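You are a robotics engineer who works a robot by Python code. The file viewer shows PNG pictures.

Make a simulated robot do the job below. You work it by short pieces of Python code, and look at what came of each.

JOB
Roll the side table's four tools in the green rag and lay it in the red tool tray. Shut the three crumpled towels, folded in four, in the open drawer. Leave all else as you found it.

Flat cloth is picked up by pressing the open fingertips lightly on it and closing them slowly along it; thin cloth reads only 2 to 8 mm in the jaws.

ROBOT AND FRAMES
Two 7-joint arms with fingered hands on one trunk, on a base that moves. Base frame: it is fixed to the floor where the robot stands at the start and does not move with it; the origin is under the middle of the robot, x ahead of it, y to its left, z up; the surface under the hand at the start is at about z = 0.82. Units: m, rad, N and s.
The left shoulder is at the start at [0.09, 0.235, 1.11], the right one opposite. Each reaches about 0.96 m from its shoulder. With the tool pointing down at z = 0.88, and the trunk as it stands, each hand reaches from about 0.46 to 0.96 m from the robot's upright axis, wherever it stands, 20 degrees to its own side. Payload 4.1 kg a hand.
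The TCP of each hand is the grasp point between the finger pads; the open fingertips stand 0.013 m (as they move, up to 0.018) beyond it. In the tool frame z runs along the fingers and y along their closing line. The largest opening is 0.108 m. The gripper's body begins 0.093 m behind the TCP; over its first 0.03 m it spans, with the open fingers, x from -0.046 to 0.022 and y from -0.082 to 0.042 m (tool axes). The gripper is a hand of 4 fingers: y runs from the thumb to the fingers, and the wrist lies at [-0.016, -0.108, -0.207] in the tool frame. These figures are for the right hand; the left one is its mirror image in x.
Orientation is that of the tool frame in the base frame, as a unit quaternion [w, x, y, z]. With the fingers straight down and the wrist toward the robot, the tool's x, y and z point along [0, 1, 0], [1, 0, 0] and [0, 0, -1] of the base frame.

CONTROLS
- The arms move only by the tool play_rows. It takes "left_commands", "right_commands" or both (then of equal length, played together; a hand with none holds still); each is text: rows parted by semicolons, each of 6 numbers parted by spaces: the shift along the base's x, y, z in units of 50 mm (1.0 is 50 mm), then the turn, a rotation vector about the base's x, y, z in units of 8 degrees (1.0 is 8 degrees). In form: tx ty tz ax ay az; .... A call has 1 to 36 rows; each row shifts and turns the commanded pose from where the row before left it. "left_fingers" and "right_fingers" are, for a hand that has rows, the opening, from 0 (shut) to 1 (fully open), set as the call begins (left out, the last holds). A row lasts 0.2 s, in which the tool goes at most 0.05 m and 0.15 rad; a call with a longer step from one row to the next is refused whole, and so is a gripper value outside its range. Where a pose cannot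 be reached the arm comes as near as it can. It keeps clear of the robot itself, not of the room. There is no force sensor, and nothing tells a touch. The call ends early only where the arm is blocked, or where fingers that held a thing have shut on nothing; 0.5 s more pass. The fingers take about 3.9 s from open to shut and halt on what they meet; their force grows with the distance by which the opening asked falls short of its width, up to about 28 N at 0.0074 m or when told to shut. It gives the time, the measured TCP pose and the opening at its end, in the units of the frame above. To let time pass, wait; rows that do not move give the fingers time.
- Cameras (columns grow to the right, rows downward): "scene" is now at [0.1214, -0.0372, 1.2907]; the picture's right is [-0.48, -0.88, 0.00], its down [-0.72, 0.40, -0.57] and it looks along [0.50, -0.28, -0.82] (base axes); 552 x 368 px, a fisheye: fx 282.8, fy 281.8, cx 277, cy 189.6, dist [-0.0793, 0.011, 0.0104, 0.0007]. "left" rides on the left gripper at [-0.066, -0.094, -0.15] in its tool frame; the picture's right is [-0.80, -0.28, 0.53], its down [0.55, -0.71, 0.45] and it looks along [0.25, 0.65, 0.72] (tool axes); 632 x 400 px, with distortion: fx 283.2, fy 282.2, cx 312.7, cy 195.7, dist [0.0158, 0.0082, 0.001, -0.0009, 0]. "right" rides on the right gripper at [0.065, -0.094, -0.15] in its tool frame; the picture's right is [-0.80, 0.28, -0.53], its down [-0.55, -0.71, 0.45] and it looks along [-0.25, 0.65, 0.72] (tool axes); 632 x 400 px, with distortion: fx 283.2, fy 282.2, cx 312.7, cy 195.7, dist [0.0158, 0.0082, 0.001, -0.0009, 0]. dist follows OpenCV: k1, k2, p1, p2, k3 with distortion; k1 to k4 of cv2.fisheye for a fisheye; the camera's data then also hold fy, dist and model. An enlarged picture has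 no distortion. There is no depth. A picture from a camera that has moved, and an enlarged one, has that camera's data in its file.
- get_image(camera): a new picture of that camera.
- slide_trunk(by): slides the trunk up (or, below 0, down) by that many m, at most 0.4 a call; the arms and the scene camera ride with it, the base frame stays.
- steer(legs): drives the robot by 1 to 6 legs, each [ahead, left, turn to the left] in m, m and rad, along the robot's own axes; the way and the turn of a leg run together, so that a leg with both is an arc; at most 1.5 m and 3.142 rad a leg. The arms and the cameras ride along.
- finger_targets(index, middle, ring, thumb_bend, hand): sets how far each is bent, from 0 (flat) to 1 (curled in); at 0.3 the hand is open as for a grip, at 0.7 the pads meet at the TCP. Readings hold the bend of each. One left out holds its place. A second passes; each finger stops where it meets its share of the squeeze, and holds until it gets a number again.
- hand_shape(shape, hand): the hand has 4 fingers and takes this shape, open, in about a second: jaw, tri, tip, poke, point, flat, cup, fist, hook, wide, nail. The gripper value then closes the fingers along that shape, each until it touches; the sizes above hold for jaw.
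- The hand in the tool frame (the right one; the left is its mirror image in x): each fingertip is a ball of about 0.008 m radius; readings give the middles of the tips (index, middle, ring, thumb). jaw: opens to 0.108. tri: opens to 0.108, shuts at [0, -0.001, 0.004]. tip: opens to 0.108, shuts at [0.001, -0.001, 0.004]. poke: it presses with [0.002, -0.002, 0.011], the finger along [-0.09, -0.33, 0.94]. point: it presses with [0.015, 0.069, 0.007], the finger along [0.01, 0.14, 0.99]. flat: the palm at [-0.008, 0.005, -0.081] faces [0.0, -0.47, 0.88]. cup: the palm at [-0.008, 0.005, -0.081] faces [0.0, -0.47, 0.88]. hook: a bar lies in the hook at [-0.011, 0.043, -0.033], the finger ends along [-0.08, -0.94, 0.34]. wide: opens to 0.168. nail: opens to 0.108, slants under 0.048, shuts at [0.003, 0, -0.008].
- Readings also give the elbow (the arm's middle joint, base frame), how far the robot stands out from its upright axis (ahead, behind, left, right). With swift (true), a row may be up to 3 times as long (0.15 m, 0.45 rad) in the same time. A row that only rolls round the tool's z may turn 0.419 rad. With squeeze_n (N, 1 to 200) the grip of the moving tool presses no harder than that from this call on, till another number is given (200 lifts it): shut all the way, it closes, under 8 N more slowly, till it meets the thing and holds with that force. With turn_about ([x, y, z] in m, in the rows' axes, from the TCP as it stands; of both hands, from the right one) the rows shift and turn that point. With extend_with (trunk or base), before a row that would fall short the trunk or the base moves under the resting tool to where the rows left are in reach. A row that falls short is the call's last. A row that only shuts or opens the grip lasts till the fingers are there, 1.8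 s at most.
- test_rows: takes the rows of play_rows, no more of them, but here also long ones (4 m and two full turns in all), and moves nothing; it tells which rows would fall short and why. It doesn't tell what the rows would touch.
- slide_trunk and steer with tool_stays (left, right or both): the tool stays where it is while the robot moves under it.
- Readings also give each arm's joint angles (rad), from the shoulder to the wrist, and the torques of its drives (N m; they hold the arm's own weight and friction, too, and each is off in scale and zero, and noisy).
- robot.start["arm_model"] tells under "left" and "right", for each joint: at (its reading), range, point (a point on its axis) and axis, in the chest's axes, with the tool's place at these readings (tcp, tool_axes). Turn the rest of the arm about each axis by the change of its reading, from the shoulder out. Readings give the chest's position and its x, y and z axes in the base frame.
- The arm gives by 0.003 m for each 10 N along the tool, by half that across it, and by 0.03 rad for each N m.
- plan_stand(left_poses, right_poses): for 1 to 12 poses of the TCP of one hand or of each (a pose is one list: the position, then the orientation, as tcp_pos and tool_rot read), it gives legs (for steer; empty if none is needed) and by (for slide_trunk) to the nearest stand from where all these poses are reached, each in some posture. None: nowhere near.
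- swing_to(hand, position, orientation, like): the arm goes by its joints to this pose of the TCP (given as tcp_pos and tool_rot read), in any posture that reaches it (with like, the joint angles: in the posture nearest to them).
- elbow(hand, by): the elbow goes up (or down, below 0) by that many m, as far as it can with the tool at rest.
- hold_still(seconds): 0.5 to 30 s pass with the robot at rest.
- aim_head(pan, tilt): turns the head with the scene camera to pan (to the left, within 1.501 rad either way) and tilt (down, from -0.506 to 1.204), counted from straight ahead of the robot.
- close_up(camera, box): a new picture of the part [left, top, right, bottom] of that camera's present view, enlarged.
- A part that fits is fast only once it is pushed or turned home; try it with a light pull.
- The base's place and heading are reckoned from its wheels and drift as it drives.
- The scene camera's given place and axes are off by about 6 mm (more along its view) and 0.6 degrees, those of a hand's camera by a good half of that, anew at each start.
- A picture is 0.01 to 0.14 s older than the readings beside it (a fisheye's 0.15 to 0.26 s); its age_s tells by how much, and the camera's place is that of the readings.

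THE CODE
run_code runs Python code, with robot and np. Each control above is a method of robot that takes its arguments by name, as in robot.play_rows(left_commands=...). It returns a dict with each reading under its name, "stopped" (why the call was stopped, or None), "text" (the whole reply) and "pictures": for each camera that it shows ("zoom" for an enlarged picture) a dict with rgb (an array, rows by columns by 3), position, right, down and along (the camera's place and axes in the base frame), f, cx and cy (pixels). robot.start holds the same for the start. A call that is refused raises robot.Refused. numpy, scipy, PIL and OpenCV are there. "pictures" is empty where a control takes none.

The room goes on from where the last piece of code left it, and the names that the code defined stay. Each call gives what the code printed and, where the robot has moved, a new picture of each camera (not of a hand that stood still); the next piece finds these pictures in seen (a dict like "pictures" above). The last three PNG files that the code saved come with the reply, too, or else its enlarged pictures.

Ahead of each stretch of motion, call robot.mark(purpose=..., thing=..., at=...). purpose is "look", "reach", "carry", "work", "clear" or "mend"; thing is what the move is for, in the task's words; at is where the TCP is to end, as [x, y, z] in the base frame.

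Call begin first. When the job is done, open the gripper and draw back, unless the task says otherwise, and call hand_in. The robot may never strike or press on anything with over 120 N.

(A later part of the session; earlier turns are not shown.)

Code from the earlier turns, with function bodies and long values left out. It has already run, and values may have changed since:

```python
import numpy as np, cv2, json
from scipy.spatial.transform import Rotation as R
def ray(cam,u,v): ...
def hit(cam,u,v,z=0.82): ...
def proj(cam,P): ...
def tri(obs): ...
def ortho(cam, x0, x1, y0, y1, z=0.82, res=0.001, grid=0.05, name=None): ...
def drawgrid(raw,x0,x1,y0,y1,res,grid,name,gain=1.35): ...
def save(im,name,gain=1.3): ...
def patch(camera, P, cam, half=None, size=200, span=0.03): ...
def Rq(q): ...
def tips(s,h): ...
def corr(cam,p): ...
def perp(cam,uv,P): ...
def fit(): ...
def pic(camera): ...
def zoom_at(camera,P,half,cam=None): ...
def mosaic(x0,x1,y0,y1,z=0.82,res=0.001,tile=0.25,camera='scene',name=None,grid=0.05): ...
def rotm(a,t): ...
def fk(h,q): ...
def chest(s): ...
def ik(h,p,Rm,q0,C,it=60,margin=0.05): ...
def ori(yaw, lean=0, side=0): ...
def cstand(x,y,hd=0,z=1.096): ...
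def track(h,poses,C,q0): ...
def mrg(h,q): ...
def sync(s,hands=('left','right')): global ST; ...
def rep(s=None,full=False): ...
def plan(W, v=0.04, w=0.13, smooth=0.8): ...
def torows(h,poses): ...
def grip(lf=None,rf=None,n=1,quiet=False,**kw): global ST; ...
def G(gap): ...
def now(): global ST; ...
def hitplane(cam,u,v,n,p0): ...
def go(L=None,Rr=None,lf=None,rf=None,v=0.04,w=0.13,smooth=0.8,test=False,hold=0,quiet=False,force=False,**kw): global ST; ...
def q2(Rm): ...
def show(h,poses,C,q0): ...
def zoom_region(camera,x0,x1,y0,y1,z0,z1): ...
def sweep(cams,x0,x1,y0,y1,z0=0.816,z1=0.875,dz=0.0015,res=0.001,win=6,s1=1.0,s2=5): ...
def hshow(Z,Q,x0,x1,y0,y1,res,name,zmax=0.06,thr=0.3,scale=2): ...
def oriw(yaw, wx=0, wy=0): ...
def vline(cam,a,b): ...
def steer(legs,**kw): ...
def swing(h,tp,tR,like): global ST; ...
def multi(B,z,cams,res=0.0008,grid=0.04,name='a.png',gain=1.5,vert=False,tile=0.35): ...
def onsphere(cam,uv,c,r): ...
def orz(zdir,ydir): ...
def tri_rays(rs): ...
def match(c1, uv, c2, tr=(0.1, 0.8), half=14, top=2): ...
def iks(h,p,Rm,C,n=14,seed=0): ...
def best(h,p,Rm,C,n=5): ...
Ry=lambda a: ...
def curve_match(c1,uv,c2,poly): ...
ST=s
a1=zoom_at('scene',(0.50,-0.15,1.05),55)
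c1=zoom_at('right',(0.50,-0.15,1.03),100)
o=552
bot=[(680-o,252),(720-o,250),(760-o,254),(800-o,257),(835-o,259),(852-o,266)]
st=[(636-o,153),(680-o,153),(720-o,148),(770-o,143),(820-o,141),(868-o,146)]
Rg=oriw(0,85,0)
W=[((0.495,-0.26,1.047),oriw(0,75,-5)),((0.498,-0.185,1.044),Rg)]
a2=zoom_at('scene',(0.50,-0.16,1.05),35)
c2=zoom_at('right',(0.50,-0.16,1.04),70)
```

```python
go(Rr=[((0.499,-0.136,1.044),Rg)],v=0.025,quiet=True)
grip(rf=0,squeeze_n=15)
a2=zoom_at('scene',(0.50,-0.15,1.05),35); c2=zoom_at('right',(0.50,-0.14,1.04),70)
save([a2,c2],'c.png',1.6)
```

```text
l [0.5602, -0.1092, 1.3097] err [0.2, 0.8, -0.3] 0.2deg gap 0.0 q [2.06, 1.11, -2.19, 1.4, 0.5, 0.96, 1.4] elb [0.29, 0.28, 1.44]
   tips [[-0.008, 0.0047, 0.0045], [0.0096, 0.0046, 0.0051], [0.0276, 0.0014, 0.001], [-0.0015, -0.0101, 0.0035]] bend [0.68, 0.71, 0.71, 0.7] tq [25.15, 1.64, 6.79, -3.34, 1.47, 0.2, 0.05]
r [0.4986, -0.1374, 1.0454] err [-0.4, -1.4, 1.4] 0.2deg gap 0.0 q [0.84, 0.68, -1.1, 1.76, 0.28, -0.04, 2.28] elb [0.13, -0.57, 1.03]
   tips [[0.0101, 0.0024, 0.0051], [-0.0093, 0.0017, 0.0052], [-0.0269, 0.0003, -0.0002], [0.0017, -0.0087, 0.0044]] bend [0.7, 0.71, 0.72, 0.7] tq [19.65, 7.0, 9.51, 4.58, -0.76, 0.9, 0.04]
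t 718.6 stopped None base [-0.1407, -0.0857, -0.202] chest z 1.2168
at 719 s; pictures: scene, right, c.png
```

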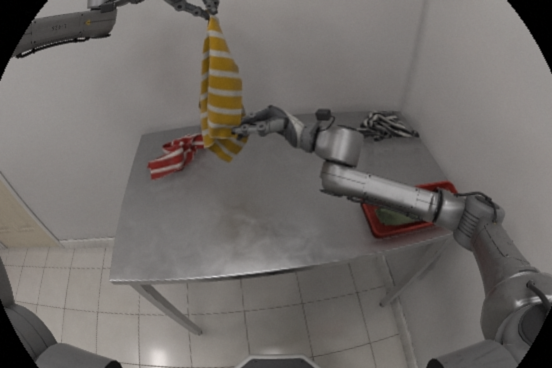

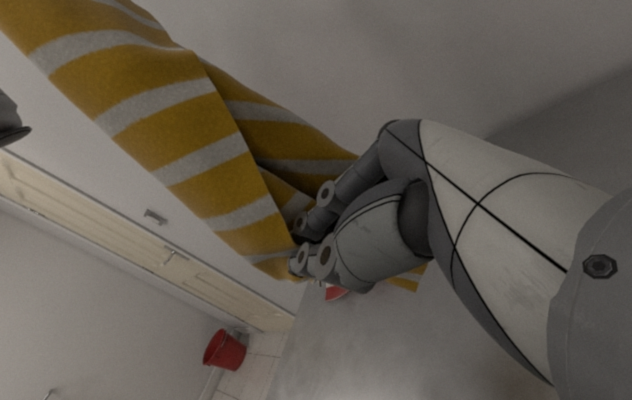

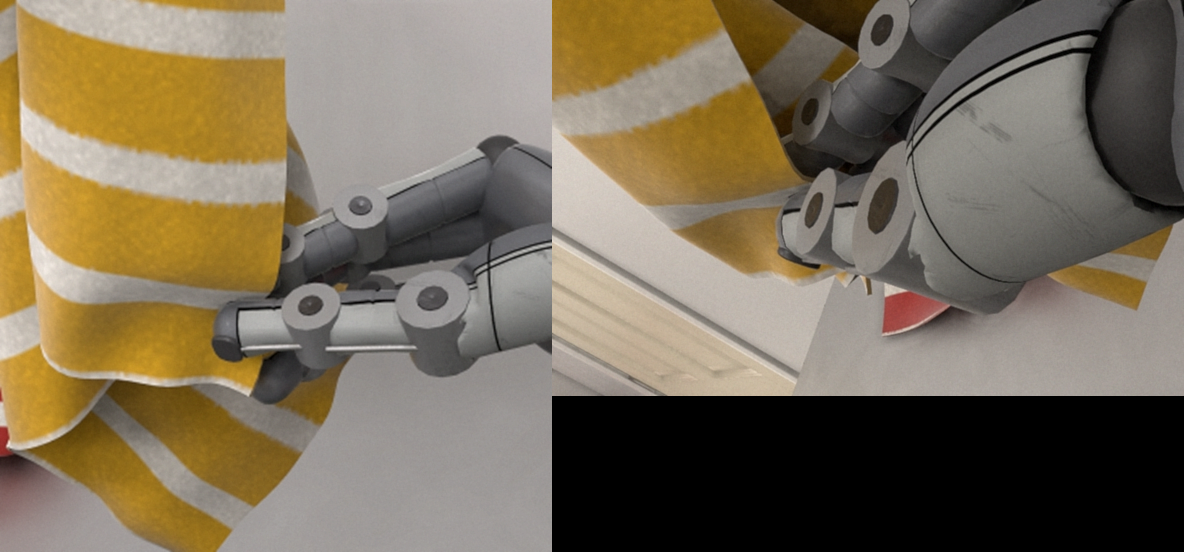

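```python
Rr=[((0.50,-0.22,1.12),oriw(0,70,-5)),((0.51,-0.29,1.24),oriw(5,40,-20)),((0.52,-0.28,1.30),oriw(8,22,-30)),((0.52,-0.23,1.31),oriw(8,15,-33))]
L=[((0.55,-0.09,1.31),ori(-70,36)),((0.53,-0.06,1.29),oriw(-30,-25,-25)),((0.52,-0.06,1.20),oriw(-10,-45,-15)),((0.51,-0.12,1.10),oriw(0,-70,-5))]
for a,b in zip(L,Rr): print(round(np.linalg.norm(np.array(a[0])-b[0]),3))
C=chest(ST)
show('left',L+[((0.51,-0.04,1.05),oriw(0,-85,0)),((0.51,-0.16,1.03),oriw(0,-85,0))],C,np.array(ST['left_joint angles'])); show('right',Rr,C,np.array(ST['right_joint angles']))
go(L,Rr,test=True)
```

```text
0.236
0.236
0.242
0.237
l [ 0.55 -0.09  1.31] err 0.000 [ 2.12  1.31 -2.13  1.77  0.48  0.39  1.47] elb [0.24 0.34 1.44]
l [ 0.53 -0.06  1.29] err 0.000 [ 2.06  1.46 -1.94  2.18  0.53 -0.44  1.68] elb [0.21 0.38 1.42]
l [ 0.52 -0.06  1.2 ] err 0.000 [ 1.5   1.47 -1.59  2.21  0.22 -0.45  2.32] elb [0.23 0.41 1.32]
l [ 0.51 -0.12  1.1 ] err 0.000 [ 0.84  1.15 -1.09  2.08 -0.08 -0.41  2.7 ] elb [0.26 0.39 1.14]
l [ 0.51 -0.04  1.05] err 0.000 [ 0.35  1.02 -0.67  1.94 -0.13 -0.04  2.66] elb [0.17 0.41 1.03]
l [ 0.51 -0.16  1.03] err 0.000 [ 0.49  0.75 -0.79  1.9  -0.11 -0.26  2.5 ] elb [0.21 0.32 0.97]
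r [ 0.5  -0.22  1.12] err 0.000 [ 1.16  1.02 -1.33  1.87  0.41 -0.02  2.28] elb [ 0.13 -0.64  1.19]
r [ 0.51 -0.29  1.24] err 0.000 [ 1.79  1.25 -1.78  1.95  0.46 -0.11  2.09] elb [ 0.09 -0.64  1.37]
r [ 0.52 -0.28  1.3 ] err 0.000 [ 2.06  1.2  -1.93  2.    0.46 -0.36  1.96] elb [ 0.08 -0.61  1.44]
r [ 0.52 -0.23  1.31] err 0.000 [ 2.14  1.08 -1.92  2.04  0.49 -0.59  1.96] elb [ 0.11 -0.57  1.46]
19 rows: every row is in reach
at 719 s; pictures: scene
```

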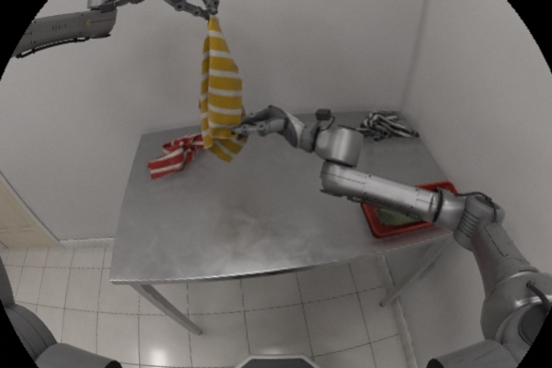

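```python
robot.mark(purpose='mend',thing='yellow towel',at=[0.51,-0.12,1.10])
go(L,Rr,v=0.03,w=0.12)
a1=zoom_at('scene',(0.51,-0.17,1.13),80); b1=zoom_at('left',(0.51,-0.15,1.1),130)
save([a1,b1],'c.png',1.6)
```

```text
l [0.51, -0.1207, 1.0997] err [0.0, -0.7, -0.3] 0.3deg gap 0.0 q [0.81, 1.14, -1.05, 2.1, -0.04, -0.43, 2.64] elb [0.26, 0.39, 1.13]
r [0.5201, -0.2307, 1.3108] err [0.1, -0.7, 0.8] 0.3deg gap 0.0 q [2.34, 1.03, -2.19, 2.01, 0.29, -0.47, 2.26] elb [0.08, -0.54, 1.51]
t 724.9 stopped None base [-0.1407, -0.0857, -0.202] chest z 1.2158
at 725 s; pictures: scene, right, left, c.png
```

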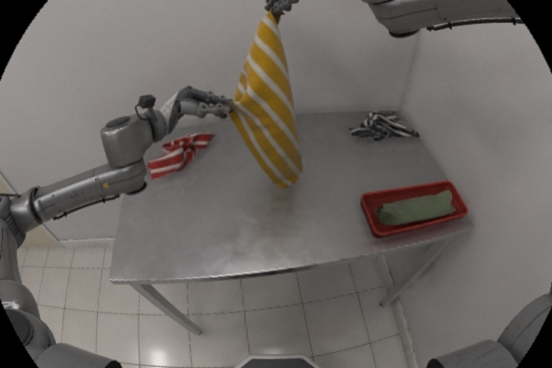

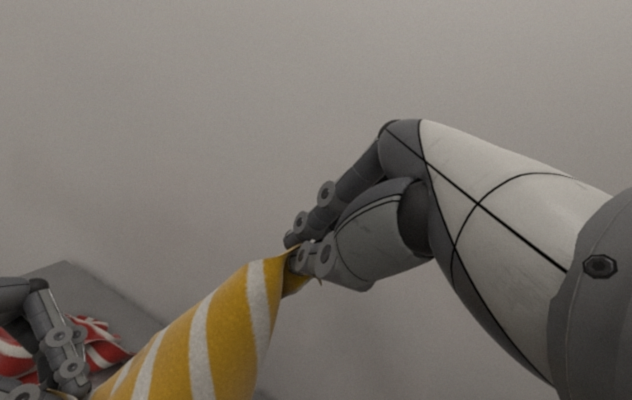

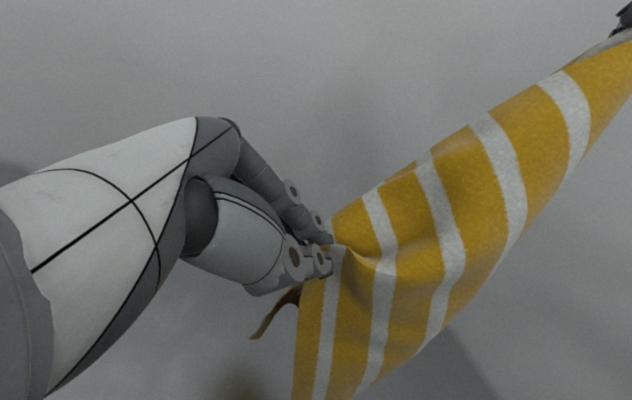

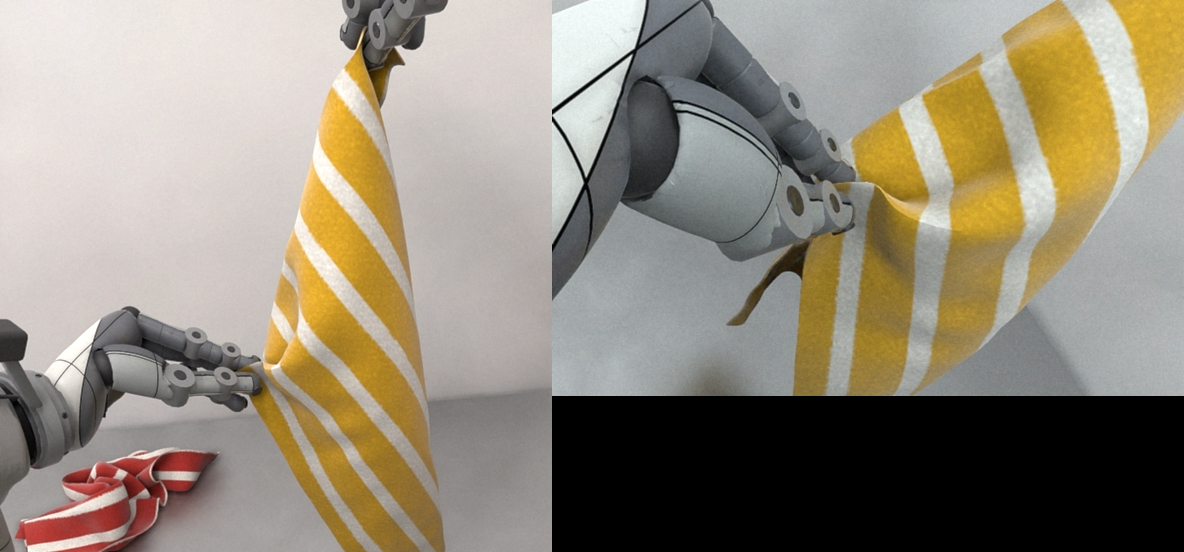

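```python
grip(lf=G(0.042),quiet=True)
go([((0.51,-0.07,1.06),oriw(0,-82,0))],v=0.025,hold=3)
a1=zoom_at('scene',(0.51,-0.19,1.05),55); b1=zoom_at('left',(0.51,-0.18,1.04),100)
save([a1,b1],'c.png',1.6)
```

```text
l [0.51, -0.07, 1.0598] err [0.0, 0.0, -0.2] 0.4deg gap 0.041 q [0.44, 1.03, -0.74, 2.02, -0.02, -0.19, 2.56] elb [0.19, 0.4, 1.04]
r [0.5201, -0.2305, 1.3108] err [0.1, -0.5, 0.8] 0.3deg gap 0.0 q [2.33, 1.03, -2.19, 2.01, 0.29, -0.47, 2.26] elb [0.08, -0.54, 1.51]
t 732.2 stopped None base [-0.1407, -0.0857, -0.202] chest z 1.2168
at 732 s; pictures: scene, left, c.png
```

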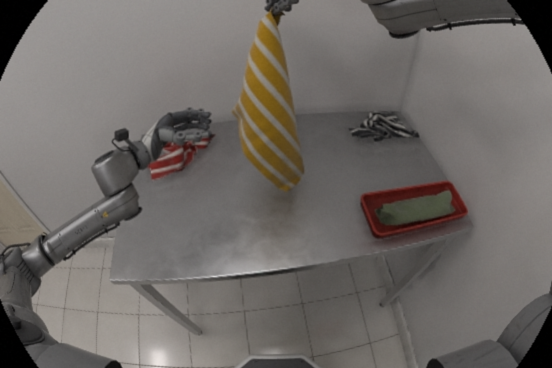

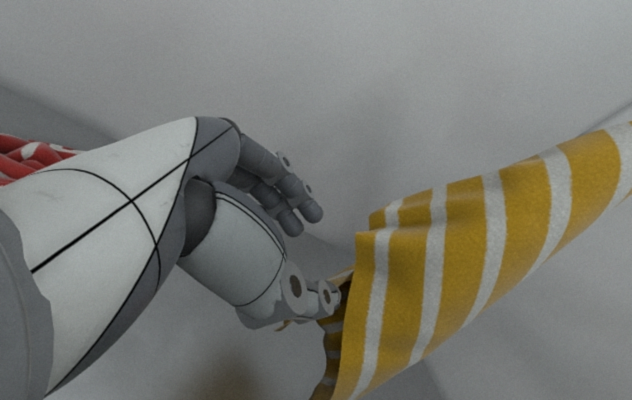

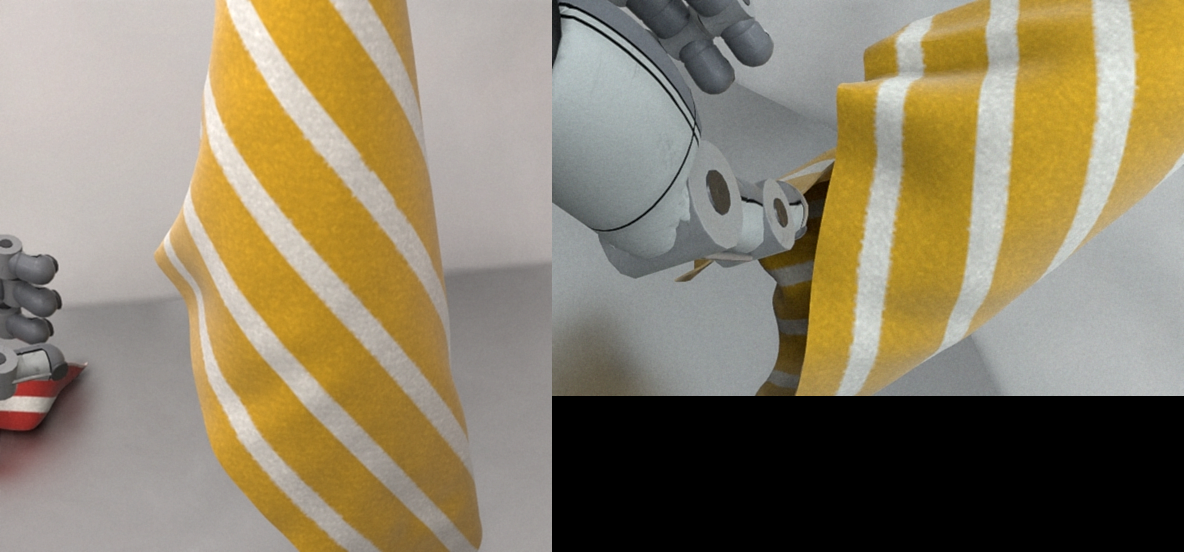

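```python
robot.mark(purpose='mend',thing='yellow towel',at=[0.53,-0.23,1.31])
Rz=lambda d:R.from_euler('z',d,degrees=True).as_matrix()
Rr=[((0.53,-0.23,1.31),ori(88,36))]
show('right',[((0.53,-0.23,1.31),ori(y,36)) for y in (30,60,88,110)],chest(ST),np.array(ST['right_joint angles']))
go(Rr=Rr,v=0.03,w=0.11,hold=3)
a1=zoom_at('scene',(0.51,-0.19,1.05),55); b1=zoom_at('left',(0.51,-0.18,1.04),100)
save([a1,b1],'c.png',1.6)
```

```text
r [ 0.53 -0.23  1.31] err 0.000 [ 2.16  1.08 -2.04  1.86  0.13 -0.19  2.07] elb [ 0.1  -0.57  1.47]
r [ 0.53 -0.23  1.31] err 0.000 [ 1.84  1.04 -1.71  1.49  0.07  0.52  1.8 ] elb [ 0.15 -0.59  1.39]
r [ 0.53 -0.23  1.31] err 0.000 [ 1.78  0.78 -1.69  0.94  0.14  1.27  1.61] elb [ 0.21 -0.52  1.35]
r [ 0.53 -0.23  1.31] err 0.080 [ 1.62  0.51 -1.31  0.33 -0.16  1.83  1.68] elb [ 0.26 -0.45  1.28]
l [0.5099, -0.0701, 1.0599] err [-0.1, -0.1, -0.1] 0.4deg gap 0.041 q [0.44, 1.03, -0.74, 2.02, -0.02, -0.19, 2.56] elb [0.19, 0.4, 1.04]
r [0.5296, -0.2318, 1.3112] err [-0.4, -1.8, 1.2] 0.4deg gap 0.0 q [1.78, 0.8, -1.68, 0.98, 0.13, 1.25, 1.63] elb [0.21, -0.52, 1.36]
t 736.9 stopped None base [-0.1407, -0.0857, -0.202] chest z 1.2168
at 737 s; pictures: scene, right, c.png
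```

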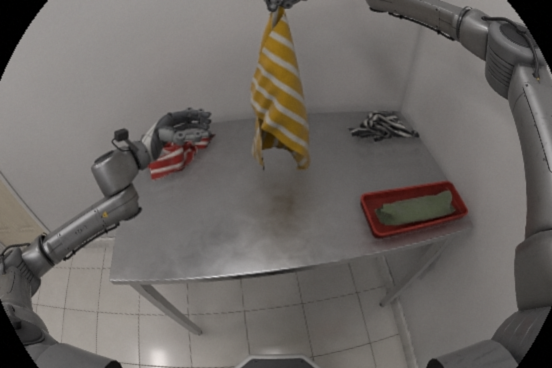

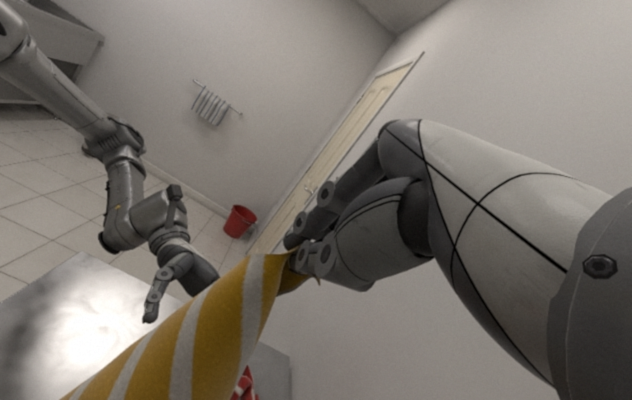

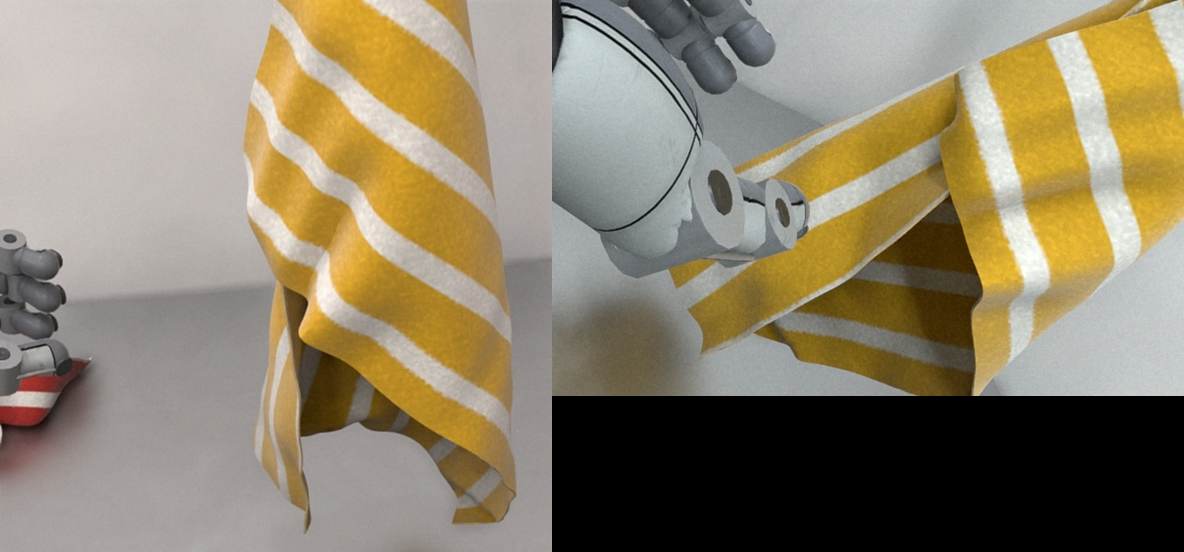

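```python
print(curve_match(a1,(303,338),b1,[(975-552,395),(972-552,320),(980-552,295),(960-552,230),(945-552,190),(940-552,140)]))
print(curve_match(a1,(248,215),b1,[(975-552,395),(972-552,320),(980-552,295),(960-552,230),(945-552,190),(940-552,140),(955-552,70)]))
a2=zoom_at('scene',(0.52,-0.18,1.06),26); b2=zoom_at('left',(0.53,-0.18,1.07),50)
save([a2,b2],'c.png',1.7)
```

```text
(array([ 0.461, -0.188,  1.064]), [0.0001, 0.0001], array([425., 284.]))
(array([ 0.522, -0.174,  1.093]), [0.0002, 0.0002], array([393., 116.]))
at 738 s; pictures: c.png
```

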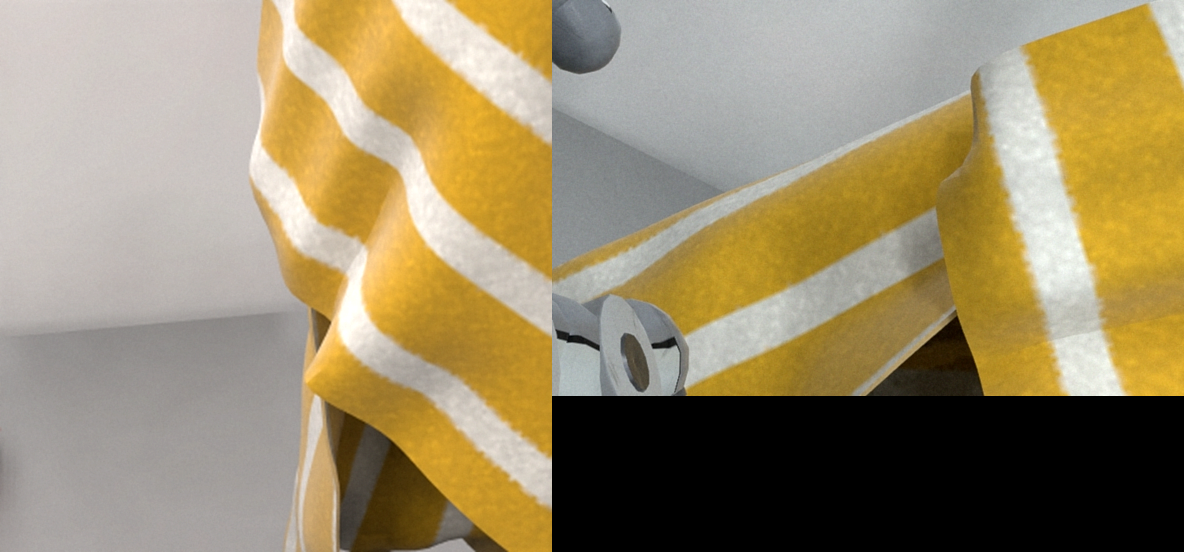

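```python
C=chest(ST); qr=np.array(ST['right_joint angles'])
print([ (j['range']) for j in robot.start['arm_model']['right']['joints']] if 'joints' in robot.start['arm_model']['right'] else robot.start['arm_model']['right'].keys())
for y,l,s_ in [(88,20,-50),(70,10,-50),(45,10,-50),(20,10,-50),(88,0,-60)]:
    print(y,l,s_); show('right',[((0.53,-0.23,1.31),ori(88+(y-88)*t,36+(l-36)*t,s_*t)) for t in (0.5,1)],C,qr)
a3=zoom_at('scene',(0.53,-0.23,1.27),30); c3=zoom_at('right',(0.53,-0.22,1.29),80)
save([a3,c3],'c.png',1.6)
```

```text
dict_keys(['at', 'range', 'point', 'axis', 'slides', 'tcp', 'tool_axes'])
88 20 -50
r [ 0.53 -0.23  1.31] err 0.000 [ 1.82  1.   -1.63  1.39 -0.09  0.71  1.51] elb [ 0.16 -0.58  1.38]
r [ 0.53 -0.23  1.31] err 0.000 [ 1.86  1.1  -1.66  1.69 -0.35  0.21  1.44] elb [ 0.13 -0.6   1.4 ]
70 10 -50
r [ 0.53 -0.23  1.31] err 0.000 [ 1.95  1.02 -1.75  1.47 -0.21  0.56  1.7 ] elb [ 0.14 -0.57  1.42]
r [ 0.53 -0.23  1.31] err 0.000 [ 2.44  0.92 -2.32  1.73 -0.58 -0.    2.08] elb [ 0.09 -0.49  1.54]
45 10 -50
r [ 0.53 -0.23  1.31] err 0.000 [ 2.1   1.04 -1.93  1.59 -0.29  0.32  1.95] elb [ 0.12 -0.56  1.46]
r [ 0.53 -0.23  1.31] err 0.045 [ 2.67  0.62 -2.52  1.54 -0.94  0.23  2.95] elb [ 0.08 -0.37  1.59]
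20 10 -50
r [ 0.53 -0.23  1.31] err 0.000 [ 2.33  0.98 -2.21  1.68 -0.34  0.11  2.23] elb [ 0.1  -0.52  1.51]
r [ 0.53 -0.23  1.31] err 0.111 [ 2.63  0.43 -2.52  1.2  -0.81  0.7   2.95] elb [ 0.11 -0.3   1.57]
88 0 -60
r [ 0.53 -0.23  1.31] err 0.000 [ 1.94  1.   -1.72  1.41 -0.25  0.68  1.57] elb [ 0.15 -0.56  1.41]
r [ 0.53 -0.23  1.31] err 0.000 [ 2.16  1.05 -1.95  1.69 -0.69  0.18  1.63] elb [ 0.11 -0.56  1.47]
at 738 s; pictures: c.png
```

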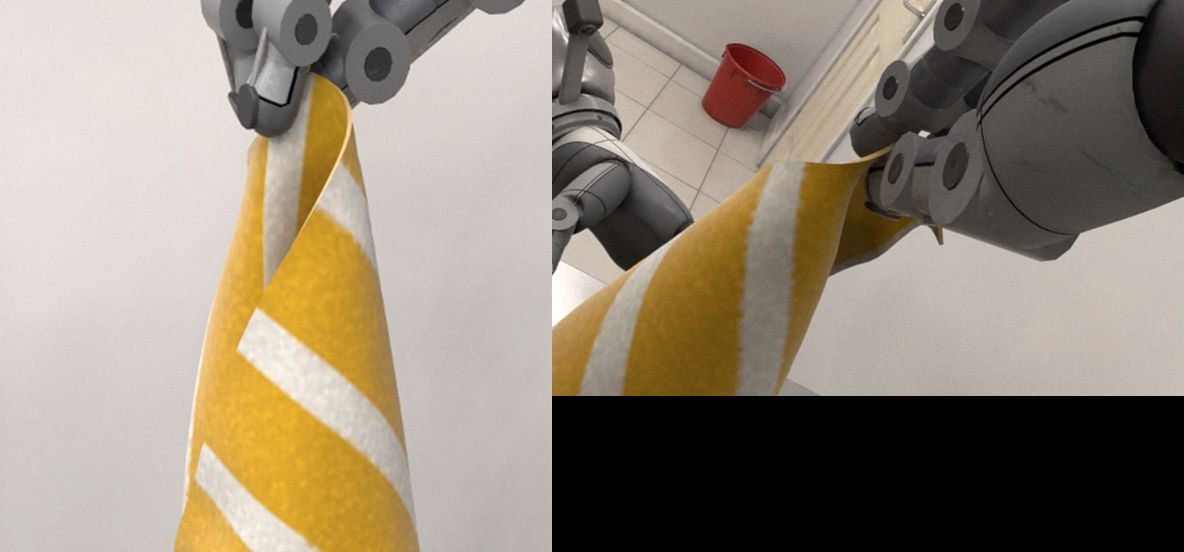

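```python
go(Rr=[((0.54,-0.23,1.31),ori(88,12,-60))],v=0.03,w=0.11,hold=3)
a1=zoom_at('scene',(0.52,-0.21,1.12),80); b1=zoom_at('left',(0.51,-0.2,1.06),120)
save([a1,b1],'c.png',1.6)
```

```text
l [0.5099, -0.0702, 1.0598] err [-0.1, -0.2, -0.2] 0.4deg gap 0.041 q [0.44, 1.03, -0.74, 2.02, -0.02, -0.19, 2.56] elb [0.19, 0.4, 1.04]
r [0.5387, -0.2319, 1.3103] err [-1.3, -1.9, 0.3] 0.1deg gap 0.0 q [1.97, 1.1, -1.79, 1.74, -0.5, 0.07, 1.46] elb [0.12, -0.59, 1.42]
t 741.5 stopped None base [-0.1407, -0.0857, -0.202] chest z 1.2168
at 742 s; pictures: scene, right, c.png
```

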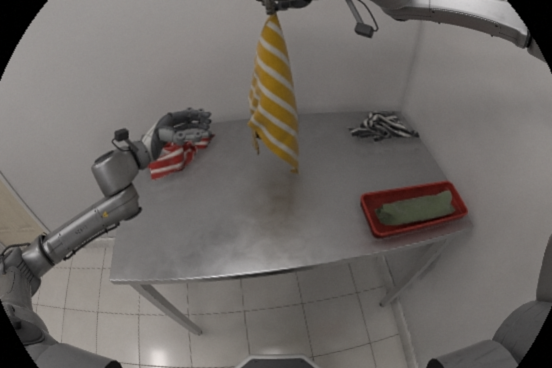

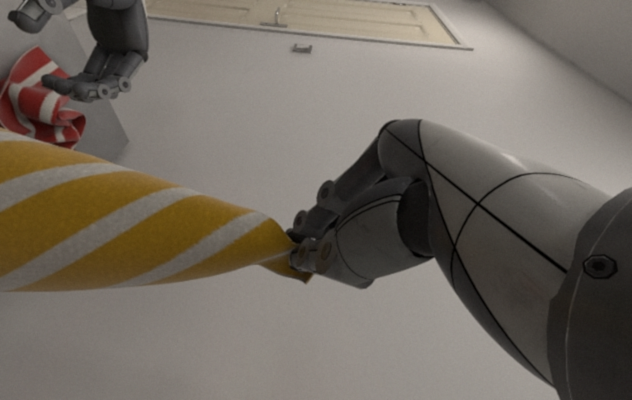

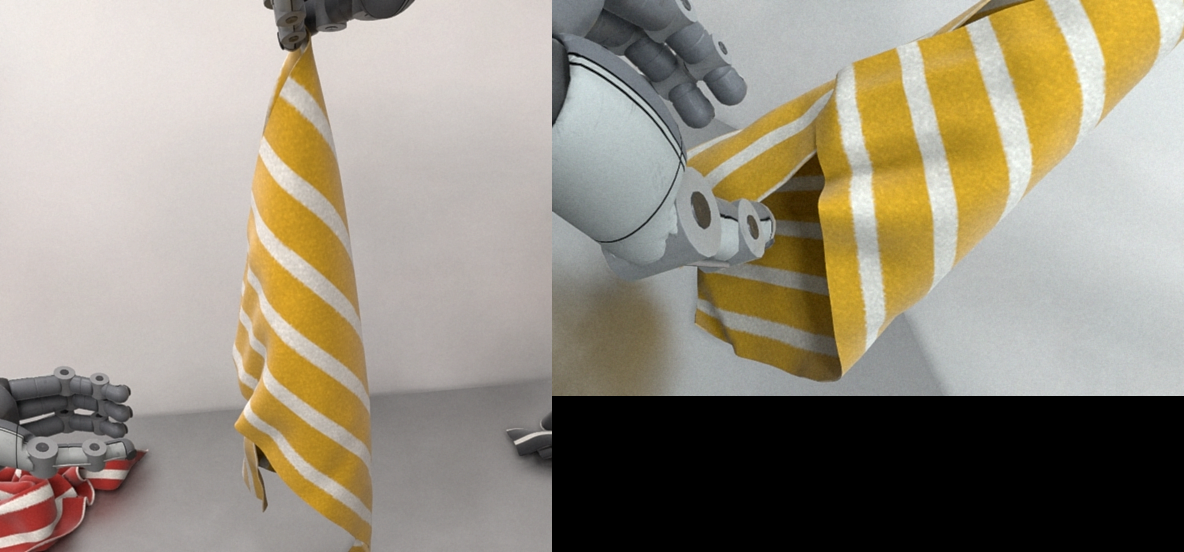

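```python
C=chest(ST); qr=np.array(ST['right_joint angles'])
for l,s_,x in [(12,-60,0.47),(0,-60,0.47),(-10,-55,0.49)]:
    print(l,s_,x); show('right',[((0.54+(x-0.54)*t,-0.23,1.31),ori(88+100*t,12+(l-12)*t,-60+(s_+60)*t)) for t in (0.25,0.5,0.75,1)],C,qr)
print(robot.start['arm_model']['right']['range'])
```

```text
12 -60 0.47
r [ 0.52 -0.23  1.31] err 0.000 [ 1.55  1.02 -1.24  1.5  -0.42  0.66  1.05] elb [ 0.16 -0.61  1.31]
r [ 0.5  -0.23  1.31] err 0.000 [ 1.53  0.86 -1.18  1.18 -0.27  1.24  0.77] elb [ 0.2  -0.57  1.29]
r [ 0.49 -0.23  1.31] err 0.000 [ 1.62  0.62 -1.27  0.71 -0.18  1.85  0.56] elb [ 0.25 -0.48  1.29]
r [ 0.47 -0.23  1.31] err 0.224 [ 1.52  0.77 -1.24  0.61 -0.12  1.96  0.49] elb [ 0.22 -0.54  1.27]
0 -60 0.47
r [ 0.52 -0.23  1.31] err 0.000 [ 1.59  1.03 -1.27  1.5  -0.44  0.67  1.04] elb [ 0.15 -0.61  1.32]
r [ 0.5  -0.23  1.31] err 0.000 [ 1.57  0.88 -1.21  1.2  -0.32  1.22  0.73] elb [ 0.19 -0.57  1.3 ]
r [ 0.49 -0.23  1.31] err 0.000 [ 1.65  0.67 -1.28  0.79 -0.26  1.79  0.45] elb [ 0.24 -0.5   1.31]
r [ 0.47 -0.23  1.31] err 0.048 [ 1.82  0.67 -1.74  0.83  0.01  1.96  0.04] elb [ 0.23 -0.48  1.36]
-10 -55 0.49
r [ 0.53 -0.23  1.31] err 0.000 [ 1.63  1.02 -1.32  1.47 -0.45  0.7   1.05] elb [ 0.16 -0.6   1.33]
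r [ 0.52 -0.23  1.31] err 0.000 [ 1.63  0.87 -1.27  1.14 -0.35  1.26  0.71] elb [ 0.2  -0.56  1.32]
r [ 0.5  -0.23  1.31] err 0.000 [ 1.72  0.65 -1.35  0.71 -0.32  1.82  0.37] elb [ 0.24 -0.48  1.33]
r [ 0.49 -0.23  1.31] err 0.039 [ 1.93  0.63 -1.93  0.75 -0.    1.96 -0.15] elb [ 0.23 -0.46  1.39]
[[-1.15192, 2.96706], [-0.40143, 2.56563], [-2.56563, 2.56563], [0.03491, 2.51327], [-2.86234, 2.86234], [-2.00713, 2.00713], [-3.00197, 3.00197]]
at 742 s; pictures: none, as the robot has not moved
```

```python
a2=zoom_at('scene',(0.51,-0.19,1.08),26); b2=zoom_at('left',(0.52,-0.19,1.07),55)
save([a2,b2],'c.png',1.8)
a3=zoom_at('scene',(0.52,-0.2,1.2),35); b3=zoom_at('left',(0.53,-0.2,1.17),75)
save([a3,b3],'d.png',1.8)
```

```text
at 746 s; pictures: c.png, d.png
```

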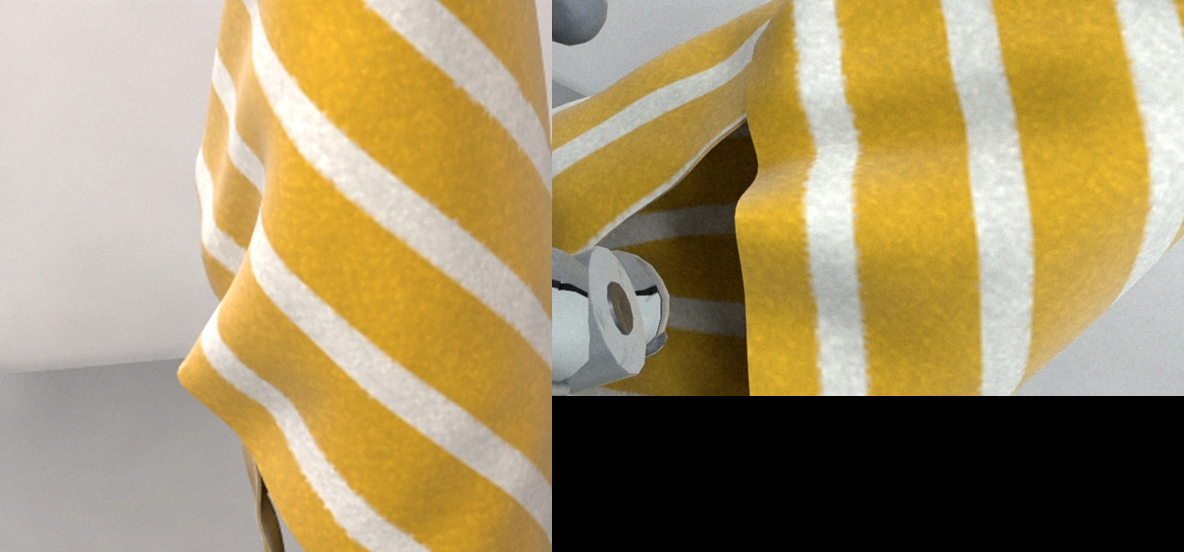

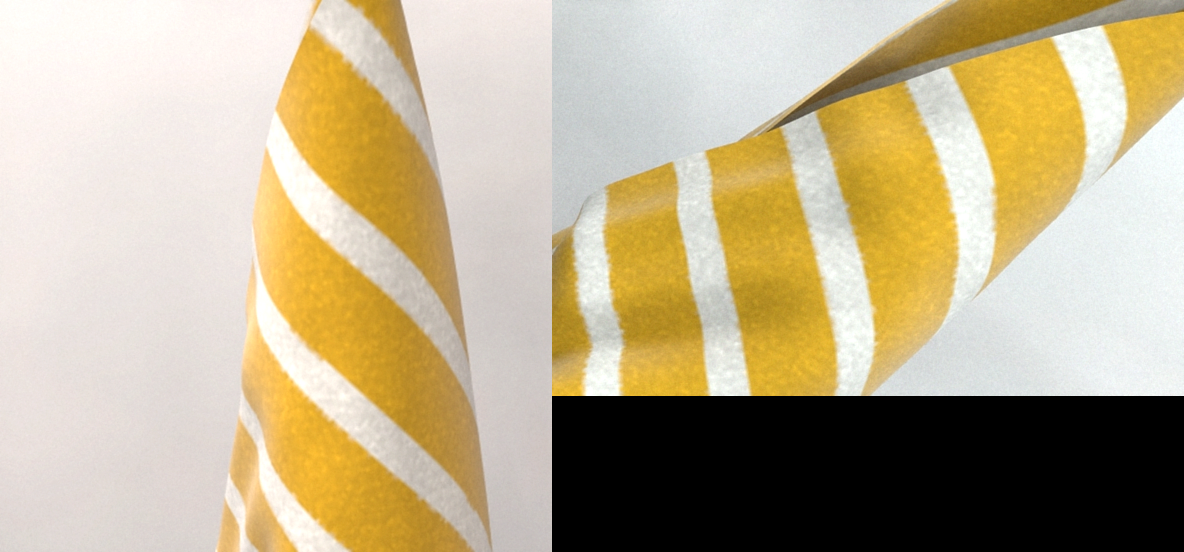

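```python
o=552
s1=[(845-o,390),(835-o,300),(830-o,200),(835-o,150),(822-o,90),(817-o,30),(817-o,0)]
for uv in [(212,340),(250,385),(290,420),(238,268),(212,240),(204,200),(200,170)]: print('s1',uv,curve_match(a2,uv,b2,s1))
s1b=[(600-o,390),(605-o,330),(592-o,270),(590-o,230),(597-o,192)]
for uv in [(204,200),(200,170),(199,150)]: print('s1b',uv,curve_match(a2,uv,b3,s1b))
s2=[(730-o,390),(718-o,300),(698-o,230),(695-o,190),(690-o,156)]
for uv in [(255,180),(235,145),(225,100),(216,60)]: print('s2',uv,curve_match(a2,uv,b3,s2))
print(tri([(a3,272,130),(b3,1080-o,30)]),tri([(a3,255,265),(b3,927-o,72)]))
print('ridge',tri([(a2,180,373),(b2,737-o,208)]))
print('inner edge',[curve_match(a2,uv,b2,[(745-o,120),(700-o,160),(660-o,195),(595-o,245)]) for uv in [(255,460),(265,500),(280,545)]])
```

```text
s1 (212, 340) (array([ 0.511, -0.168,  1.065]), [0.0001, 0.0001], array([279., 228.]))
s1 (250, 385) (array([ 0.501, -0.177,  1.055]), [0.0, 0.0], array([282., 290.]))
s1 (290, 420) (array([ 0.493, -0.187,  1.046]), [0.0001, 0.0001], array([287., 340.]))
s1 (238, 268) (array([ 0.535, -0.18 ,  1.072]), [0.0001, 0.0001], array([281., 140.]))
s1 (212, 240) (array([ 0.543, -0.174,  1.077]), [0.0, 0.0], array([272.,  98.]))
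s1 (204, 200) (array([ 0.556, -0.174,  1.083]), [0.0, 0.0], array([267.,  49.]))
s1 (200, 170) (array([ 0.566, -0.174,  1.087]), [0.0, 0.0], array([265.,  13.]))
s1b (204, 200) (array([ 0.556, -0.174,  1.083]), [0.0001, 0.0001], array([ 40., 266.]))
s1b (200, 170) (array([ 0.566, -0.174,  1.088]), [0.0, 0.0], array([ 38., 240.]))
s1b (199, 150) (array([ 0.571, -0.175,  1.091]), [0.0001, 0.0001], array([ 39., 225.]))
s2 (255, 180) (array([ 0.518, -0.185,  1.11 ]), [0.0, 0.0], array([168., 316.]))
s2 (235, 145) (array([ 0.529, -0.181,  1.115]), [0.0001, 0.0001], array([160., 278.]))
s2 (225, 100) (array([ 0.545, -0.181,  1.12 ]), [0.0001, 0.0001], array([147., 235.]))
s2 (216, 60) (array([ 0.557, -0.181,  1.126]), [0.0, 0.0], array([144., 201.]))
(array([ 0.53870782, -0.20042082,  1.24469748]), [0.0001, 0.0001]) (array([ 0.55062587, -0.19291874,  1.20475394]), [0.0033, 0.0033])
ridge (array([ 0.52351095, -0.15857741,  1.04719157]), [0.001, 0.001])
inner edge [(array([ 0.552, -0.183,  0.988]), [0.0002, 0.0002], array([ 43., 245.])), (array([ 0.55 , -0.185,  0.981]), [0.0067, 0.0067], array([ 43., 245.])), (array([ 0.548, -0.19 ,  0.972]), [0.0142, 0.0142], array([ 43., 245.]))]
at 746 s; pictures: none, as the robot has not moved
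```

```python
C=chest(ST); qr=np.array(ST['right_joint angles']); ql=np.array(ST['left_joint angles'])
for Y,l,s_,x,z in [(150,0,-55,0.50,1.30),(165,-10,-45,0.50,1.29),(178,-15,-35,0.50,1.28),(178,-25,-50,0.48,1.28)]:
    print(Y,l,s_,x); show('right',[((0.54+(x-0.54)*t,-0.23,1.31+(z-1.31)*t),ori(88+(Y-88)*t,12+(l-12)*t,-60+(s_+60)*t)) for t in (0.33,0.66,1)],C,qr)
for y in (-15,-30,-45):
    show('left',[((0.50,-0.10,1.05),ori(y/2,0,-82)),((0.48,-0.16,1.06),ori(y,0,-82))],C,ql)
```

```text
150 0 -55 0.5
r [ 0.53 -0.23  1.31] err 0.000 [ 1.66  1.05 -1.37  1.53 -0.45  0.59  1.11] elb [ 0.15 -0.6   1.34]
r [ 0.51 -0.23  1.3 ] err 0.000 [ 1.62  0.94 -1.29  1.29 -0.36  1.05  0.83] elb [ 0.18 -0.58  1.32]
r [ 0.5  -0.23  1.3 ] err 0.000 [ 1.66  0.79 -1.32  0.99 -0.32  1.52  0.58] elb [ 0.21 -0.53  1.32]
165 -10 -45 0.5
r [ 0.53 -0.23  1.3 ] err 0.000 [ 1.68  1.   -1.38  1.43 -0.45  0.76  1.07] elb [ 0.16 -0.59  1.35]
r [ 0.51 -0.23  1.3 ] err 0.000 [ 1.71  0.84 -1.38  1.09 -0.39  1.33  0.74] elb [ 0.2  -0.54  1.34]
r [ 0.5  -0.23  1.29] err 0.000 [ 1.8   0.65 -1.46  0.73 -0.42  1.83  0.37] elb [ 0.24 -0.47  1.36]
178 -15 -35 0.5
r [ 0.53 -0.23  1.3 ] err 0.000 [ 1.72  0.97 -1.42  1.35 -0.4   0.9   1.02] elb [ 0.17 -0.58  1.36]
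r [ 0.51 -0.23  1.29] err 0.000 [ 1.79  0.74 -1.48  0.9  -0.38  1.56  0.65] elb [ 0.22 -0.5   1.36]
r [ 0.5  -0.23  1.28] err 0.000 [ 2.03  0.54 -2.12  0.65 -0.1   1.92  0.  ] elb [ 0.23 -0.41  1.41]
178 -25 -50 0.48
r [ 0.52 -0.23  1.3 ] err 0.000 [ 1.7   1.01 -1.4   1.44 -0.45  0.8   0.97] elb [ 0.16 -0.59  1.35]
r [ 0.5  -0.23  1.29] err 0.000 [ 1.72  0.87 -1.38  1.15 -0.44  1.36  0.55] elb [ 0.2  -0.55  1.35]
r [ 0.48 -0.23  1.28] err 0.000 [ 1.77  0.75 -1.41  0.95 -0.52  1.74  0.06] elb [ 0.22 -0.51  1.36]
l [ 0.5  -0.1   1.05] err 0.000 [ 0.54  1.02 -0.85  1.95  0.07 -0.06  2.48] elb [0.21 0.39 1.05]
l [ 0.48 -0.16  1.06] err 0.000 [ 0.69  0.97 -0.99  1.93  0.14 -0.05  2.45] elb [0.25 0.36 1.06]
l [ 0.5  -0.1   1.05] err 0.000 [ 0.65  1.07 -0.98  1.87  0.17  0.12  2.44] elb [0.23 0.39 1.08]
l [ 0.48 -0.16  1.06] err 0.000 [ 0.95  1.03 -1.29  1.75  0.25  0.36  2.44] elb [0.29 0.34 1.13]
l [ 0.5  -0.1   1.05] err 0.000 [ 0.78  1.11 -1.14  1.77  0.21  0.33  2.46] elb [0.26 0.38 1.11]
l [ 0.48 -0.16  1.06] err 0.000 [ 1.13  0.96 -1.5   1.48  0.21  0.77  2.53] elb [0.33 0.3  1.16]
at 746 s; pictures: none, as the robot has not moved
```

```python
go(Rr=[((0.52,-0.23,1.305),ori(125,2,-55)),((0.51,-0.23,1.30),ori(163,-8,-50))],v=0.03,w=0.10,hold=4)
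a2=zoom_at('scene',(0.48,-0.18,1.06),32); b2=zoom_at('left',(0.48,-0.18,1.06),75)
save([a2,b2],'c.png',1.8)
```

```text
l [0.51, -0.0698, 1.0598] err [0.0, 0.2, -0.2] 0.4deg gap 0.041 q [0.44, 1.03, -0.74, 2.02, -0.02, -0.19, 2.56] elb [0.19, 0.4, 1.04]
r [0.5095, -0.2316, 1.3011] err [-0.5, -1.6, 1.1] 0.4deg gap 0.0 q [1.79, 0.66, -1.46, 0.72, -0.34, 1.81, 0.36] elb [0.24, -0.48, 1.35]
t 751.6 stopped None base [-0.1407, -0.0857, -0.202] chest z 1.2168
at 752 s; pictures: scene, right, c.png
```

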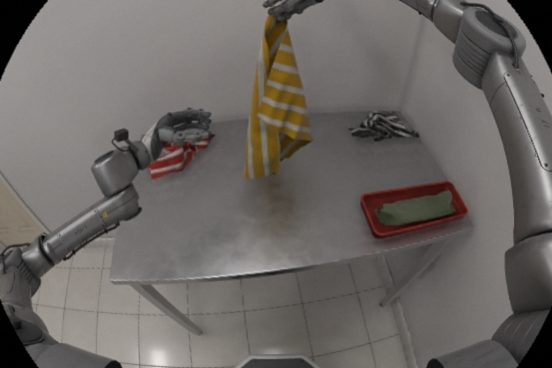

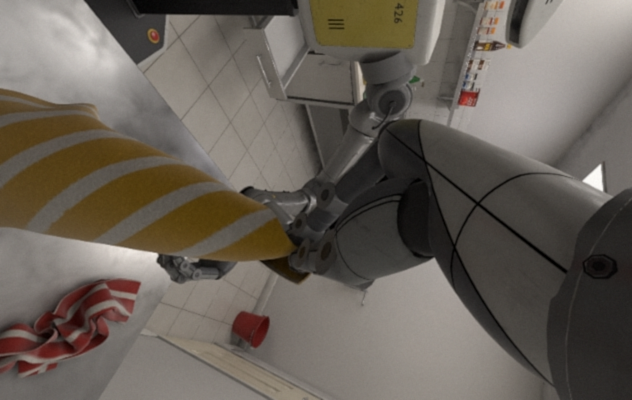

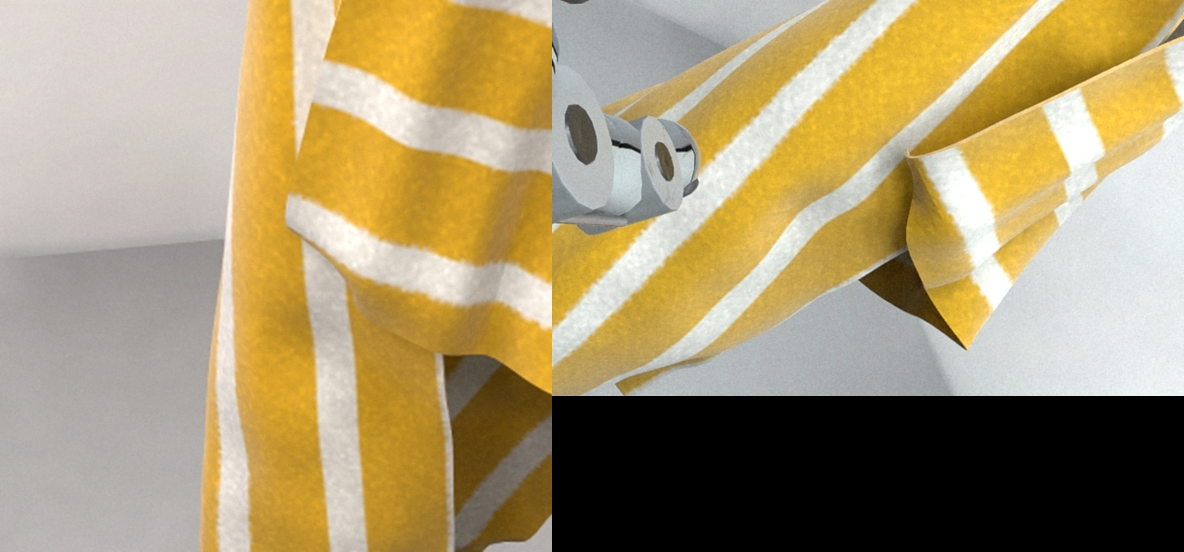

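```python
o=552
print('e1 low',tri([(a2,287,226),(b2,920-o,156)]))
print('e1 up',tri([(a2,288,195),(b2,957-o,146)]))
print('e2 low',tri([(a2,312,101),(b2,1044-o,104)]))
print('e2 up',tri([(a2,323,60),(b2,1079-o,88)]))
s1=[(937-o,152),(955-o,190),(975-o,225),(985-o,255),(990-o,285),(1002-o,300)]
for uv in [(320,228),(360,255),(400,270),(450,283)]: print('s1',uv,curve_match(a2,uv,b2,s1))
band=[(1050-o,0),(960-o,90),(900-o,150),(850-o,200),(800-o,228),(760-o,280),(700-o,335),(640-o,380)]
for uv in [(312,30),(325,280),(333,340),(338,400),(345,500)]: print('band',uv,curve_match(a2,uv,b2,band))
band2=[(895-o,0),(800-o,90),(740-o,170),(640-o,260),(560-o,335)]
for uv in [(228,300),(230,400),(235,500)]: print('band2',uv,curve_match(a2,uv,b2,band2))
b3=zoom_at('left',(0.455,-0.195,1.085),35)
save(b3,'c.png',1.8)
```

```text
e1 low (array([ 0.48428026, -0.18169318,  1.08051736]), [0.0006, 0.0006])
e1 up (array([ 0.48162875, -0.18215626,  1.09213025]), [0.0005, 0.0005])
e2 low (array([ 0.48192277, -0.19016367,  1.11962864]), [0.0005, 0.0005])
e2 up (array([ 0.48212128, -0.19369939,  1.13055004]), [0.0001, 0.0001])
s1 (320, 228) (array([ 0.476, -0.19 ,  1.083]), [0.0, 0.0], array([399., 181.]))
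s1 (360, 255) (array([ 0.465, -0.199,  1.081]), [0.0, 0.0], array([421., 221.]))
s1 (400, 270) (array([ 0.461, -0.209,  1.077]), [0.0, 0.0], array([428., 241.]))
s1 (450, 283) (array([ 0.459, -0.223,  1.072]), [0.0, 0.0], array([433., 256.]))
band (312, 30) (array([ 0.506, -0.195,  1.125]), [0.0002, 0.0002], array([464.,  34.]))
band (325, 280) (array([ 0.488, -0.192,  1.057]), [0.0001, 0.0001], array([314., 184.]))
band (333, 340) (array([ 0.487, -0.194,  1.036]), [0.0, 0.0], array([269., 216.]))
band (338, 400) (array([ 0.483, -0.194,  1.016]), [0.0001, 0.0001], array([229., 253.]))
band (345, 500) (array([ 0.475, -0.193,  0.984]), [0.0002, 0.0002], array([167., 318.]))
band2 (228, 300) (array([ 0.509, -0.166,  1.039]), [0.0001, 0.0001], array([209., 142.]))
band2 (230, 400) (array([ 0.5  , -0.163,  1.008]), [0.0003, 0.0003], array([143., 210.]))
band2 (235, 500) (array([ 0.494, -0.16 ,  0.973]), [0.0001, 0.0001], array([ 74., 273.]))
at 755 s; pictures: c.png
```

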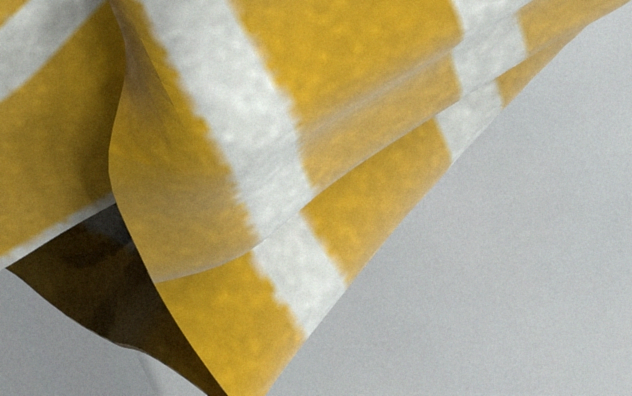

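```python
robot.mark(purpose='reach',thing='yellow towel',at=[0.462,-0.197,1.078])
Rl=ori(-15,0,-85)
go([((0.497,-0.12,1.10),ori(-10,0,-84)),((0.485,-0.158,1.114),Rl)],lf=G(0.032),v=0.025,hold=1)
print(np.round(tips(ST,'left'),4))
a2=zoom_at('scene',(0.48,-0.18,1.09),26); b2=zoom_at('left',(0.48,-0.18,1.10),60)
save([a2,b2],'c.png',1.8)
```

```text
l [0.4848, -0.1585, 1.114] err [-0.2, -0.5, 0.0] 0.4deg gap 0.0315 q [0.74, 1.02, -0.96, 1.99, 0.14, -0.07, 2.55] elb [0.26, 0.36, 1.09]
r [0.5096, -0.2318, 1.3015] err [-0.4, -1.8, 1.5] 0.5deg gap 0.0 q [1.79, 0.65, -1.47, 0.7, -0.34, 1.82, 0.36] elb [0.24, -0.48, 1.35]
t 756.6 stopped None base [-0.1407, -0.0857, -0.202] chest z 1.2168
[[ 0.5066 -0.169   1.1224]
 [ 0.5064 -0.1686  1.1032]
 [ 0.5079 -0.1623  1.087 ]
 [ 0.4612 -0.1556  1.1117]]
at 757 s; pictures: scene, left, c.png
```

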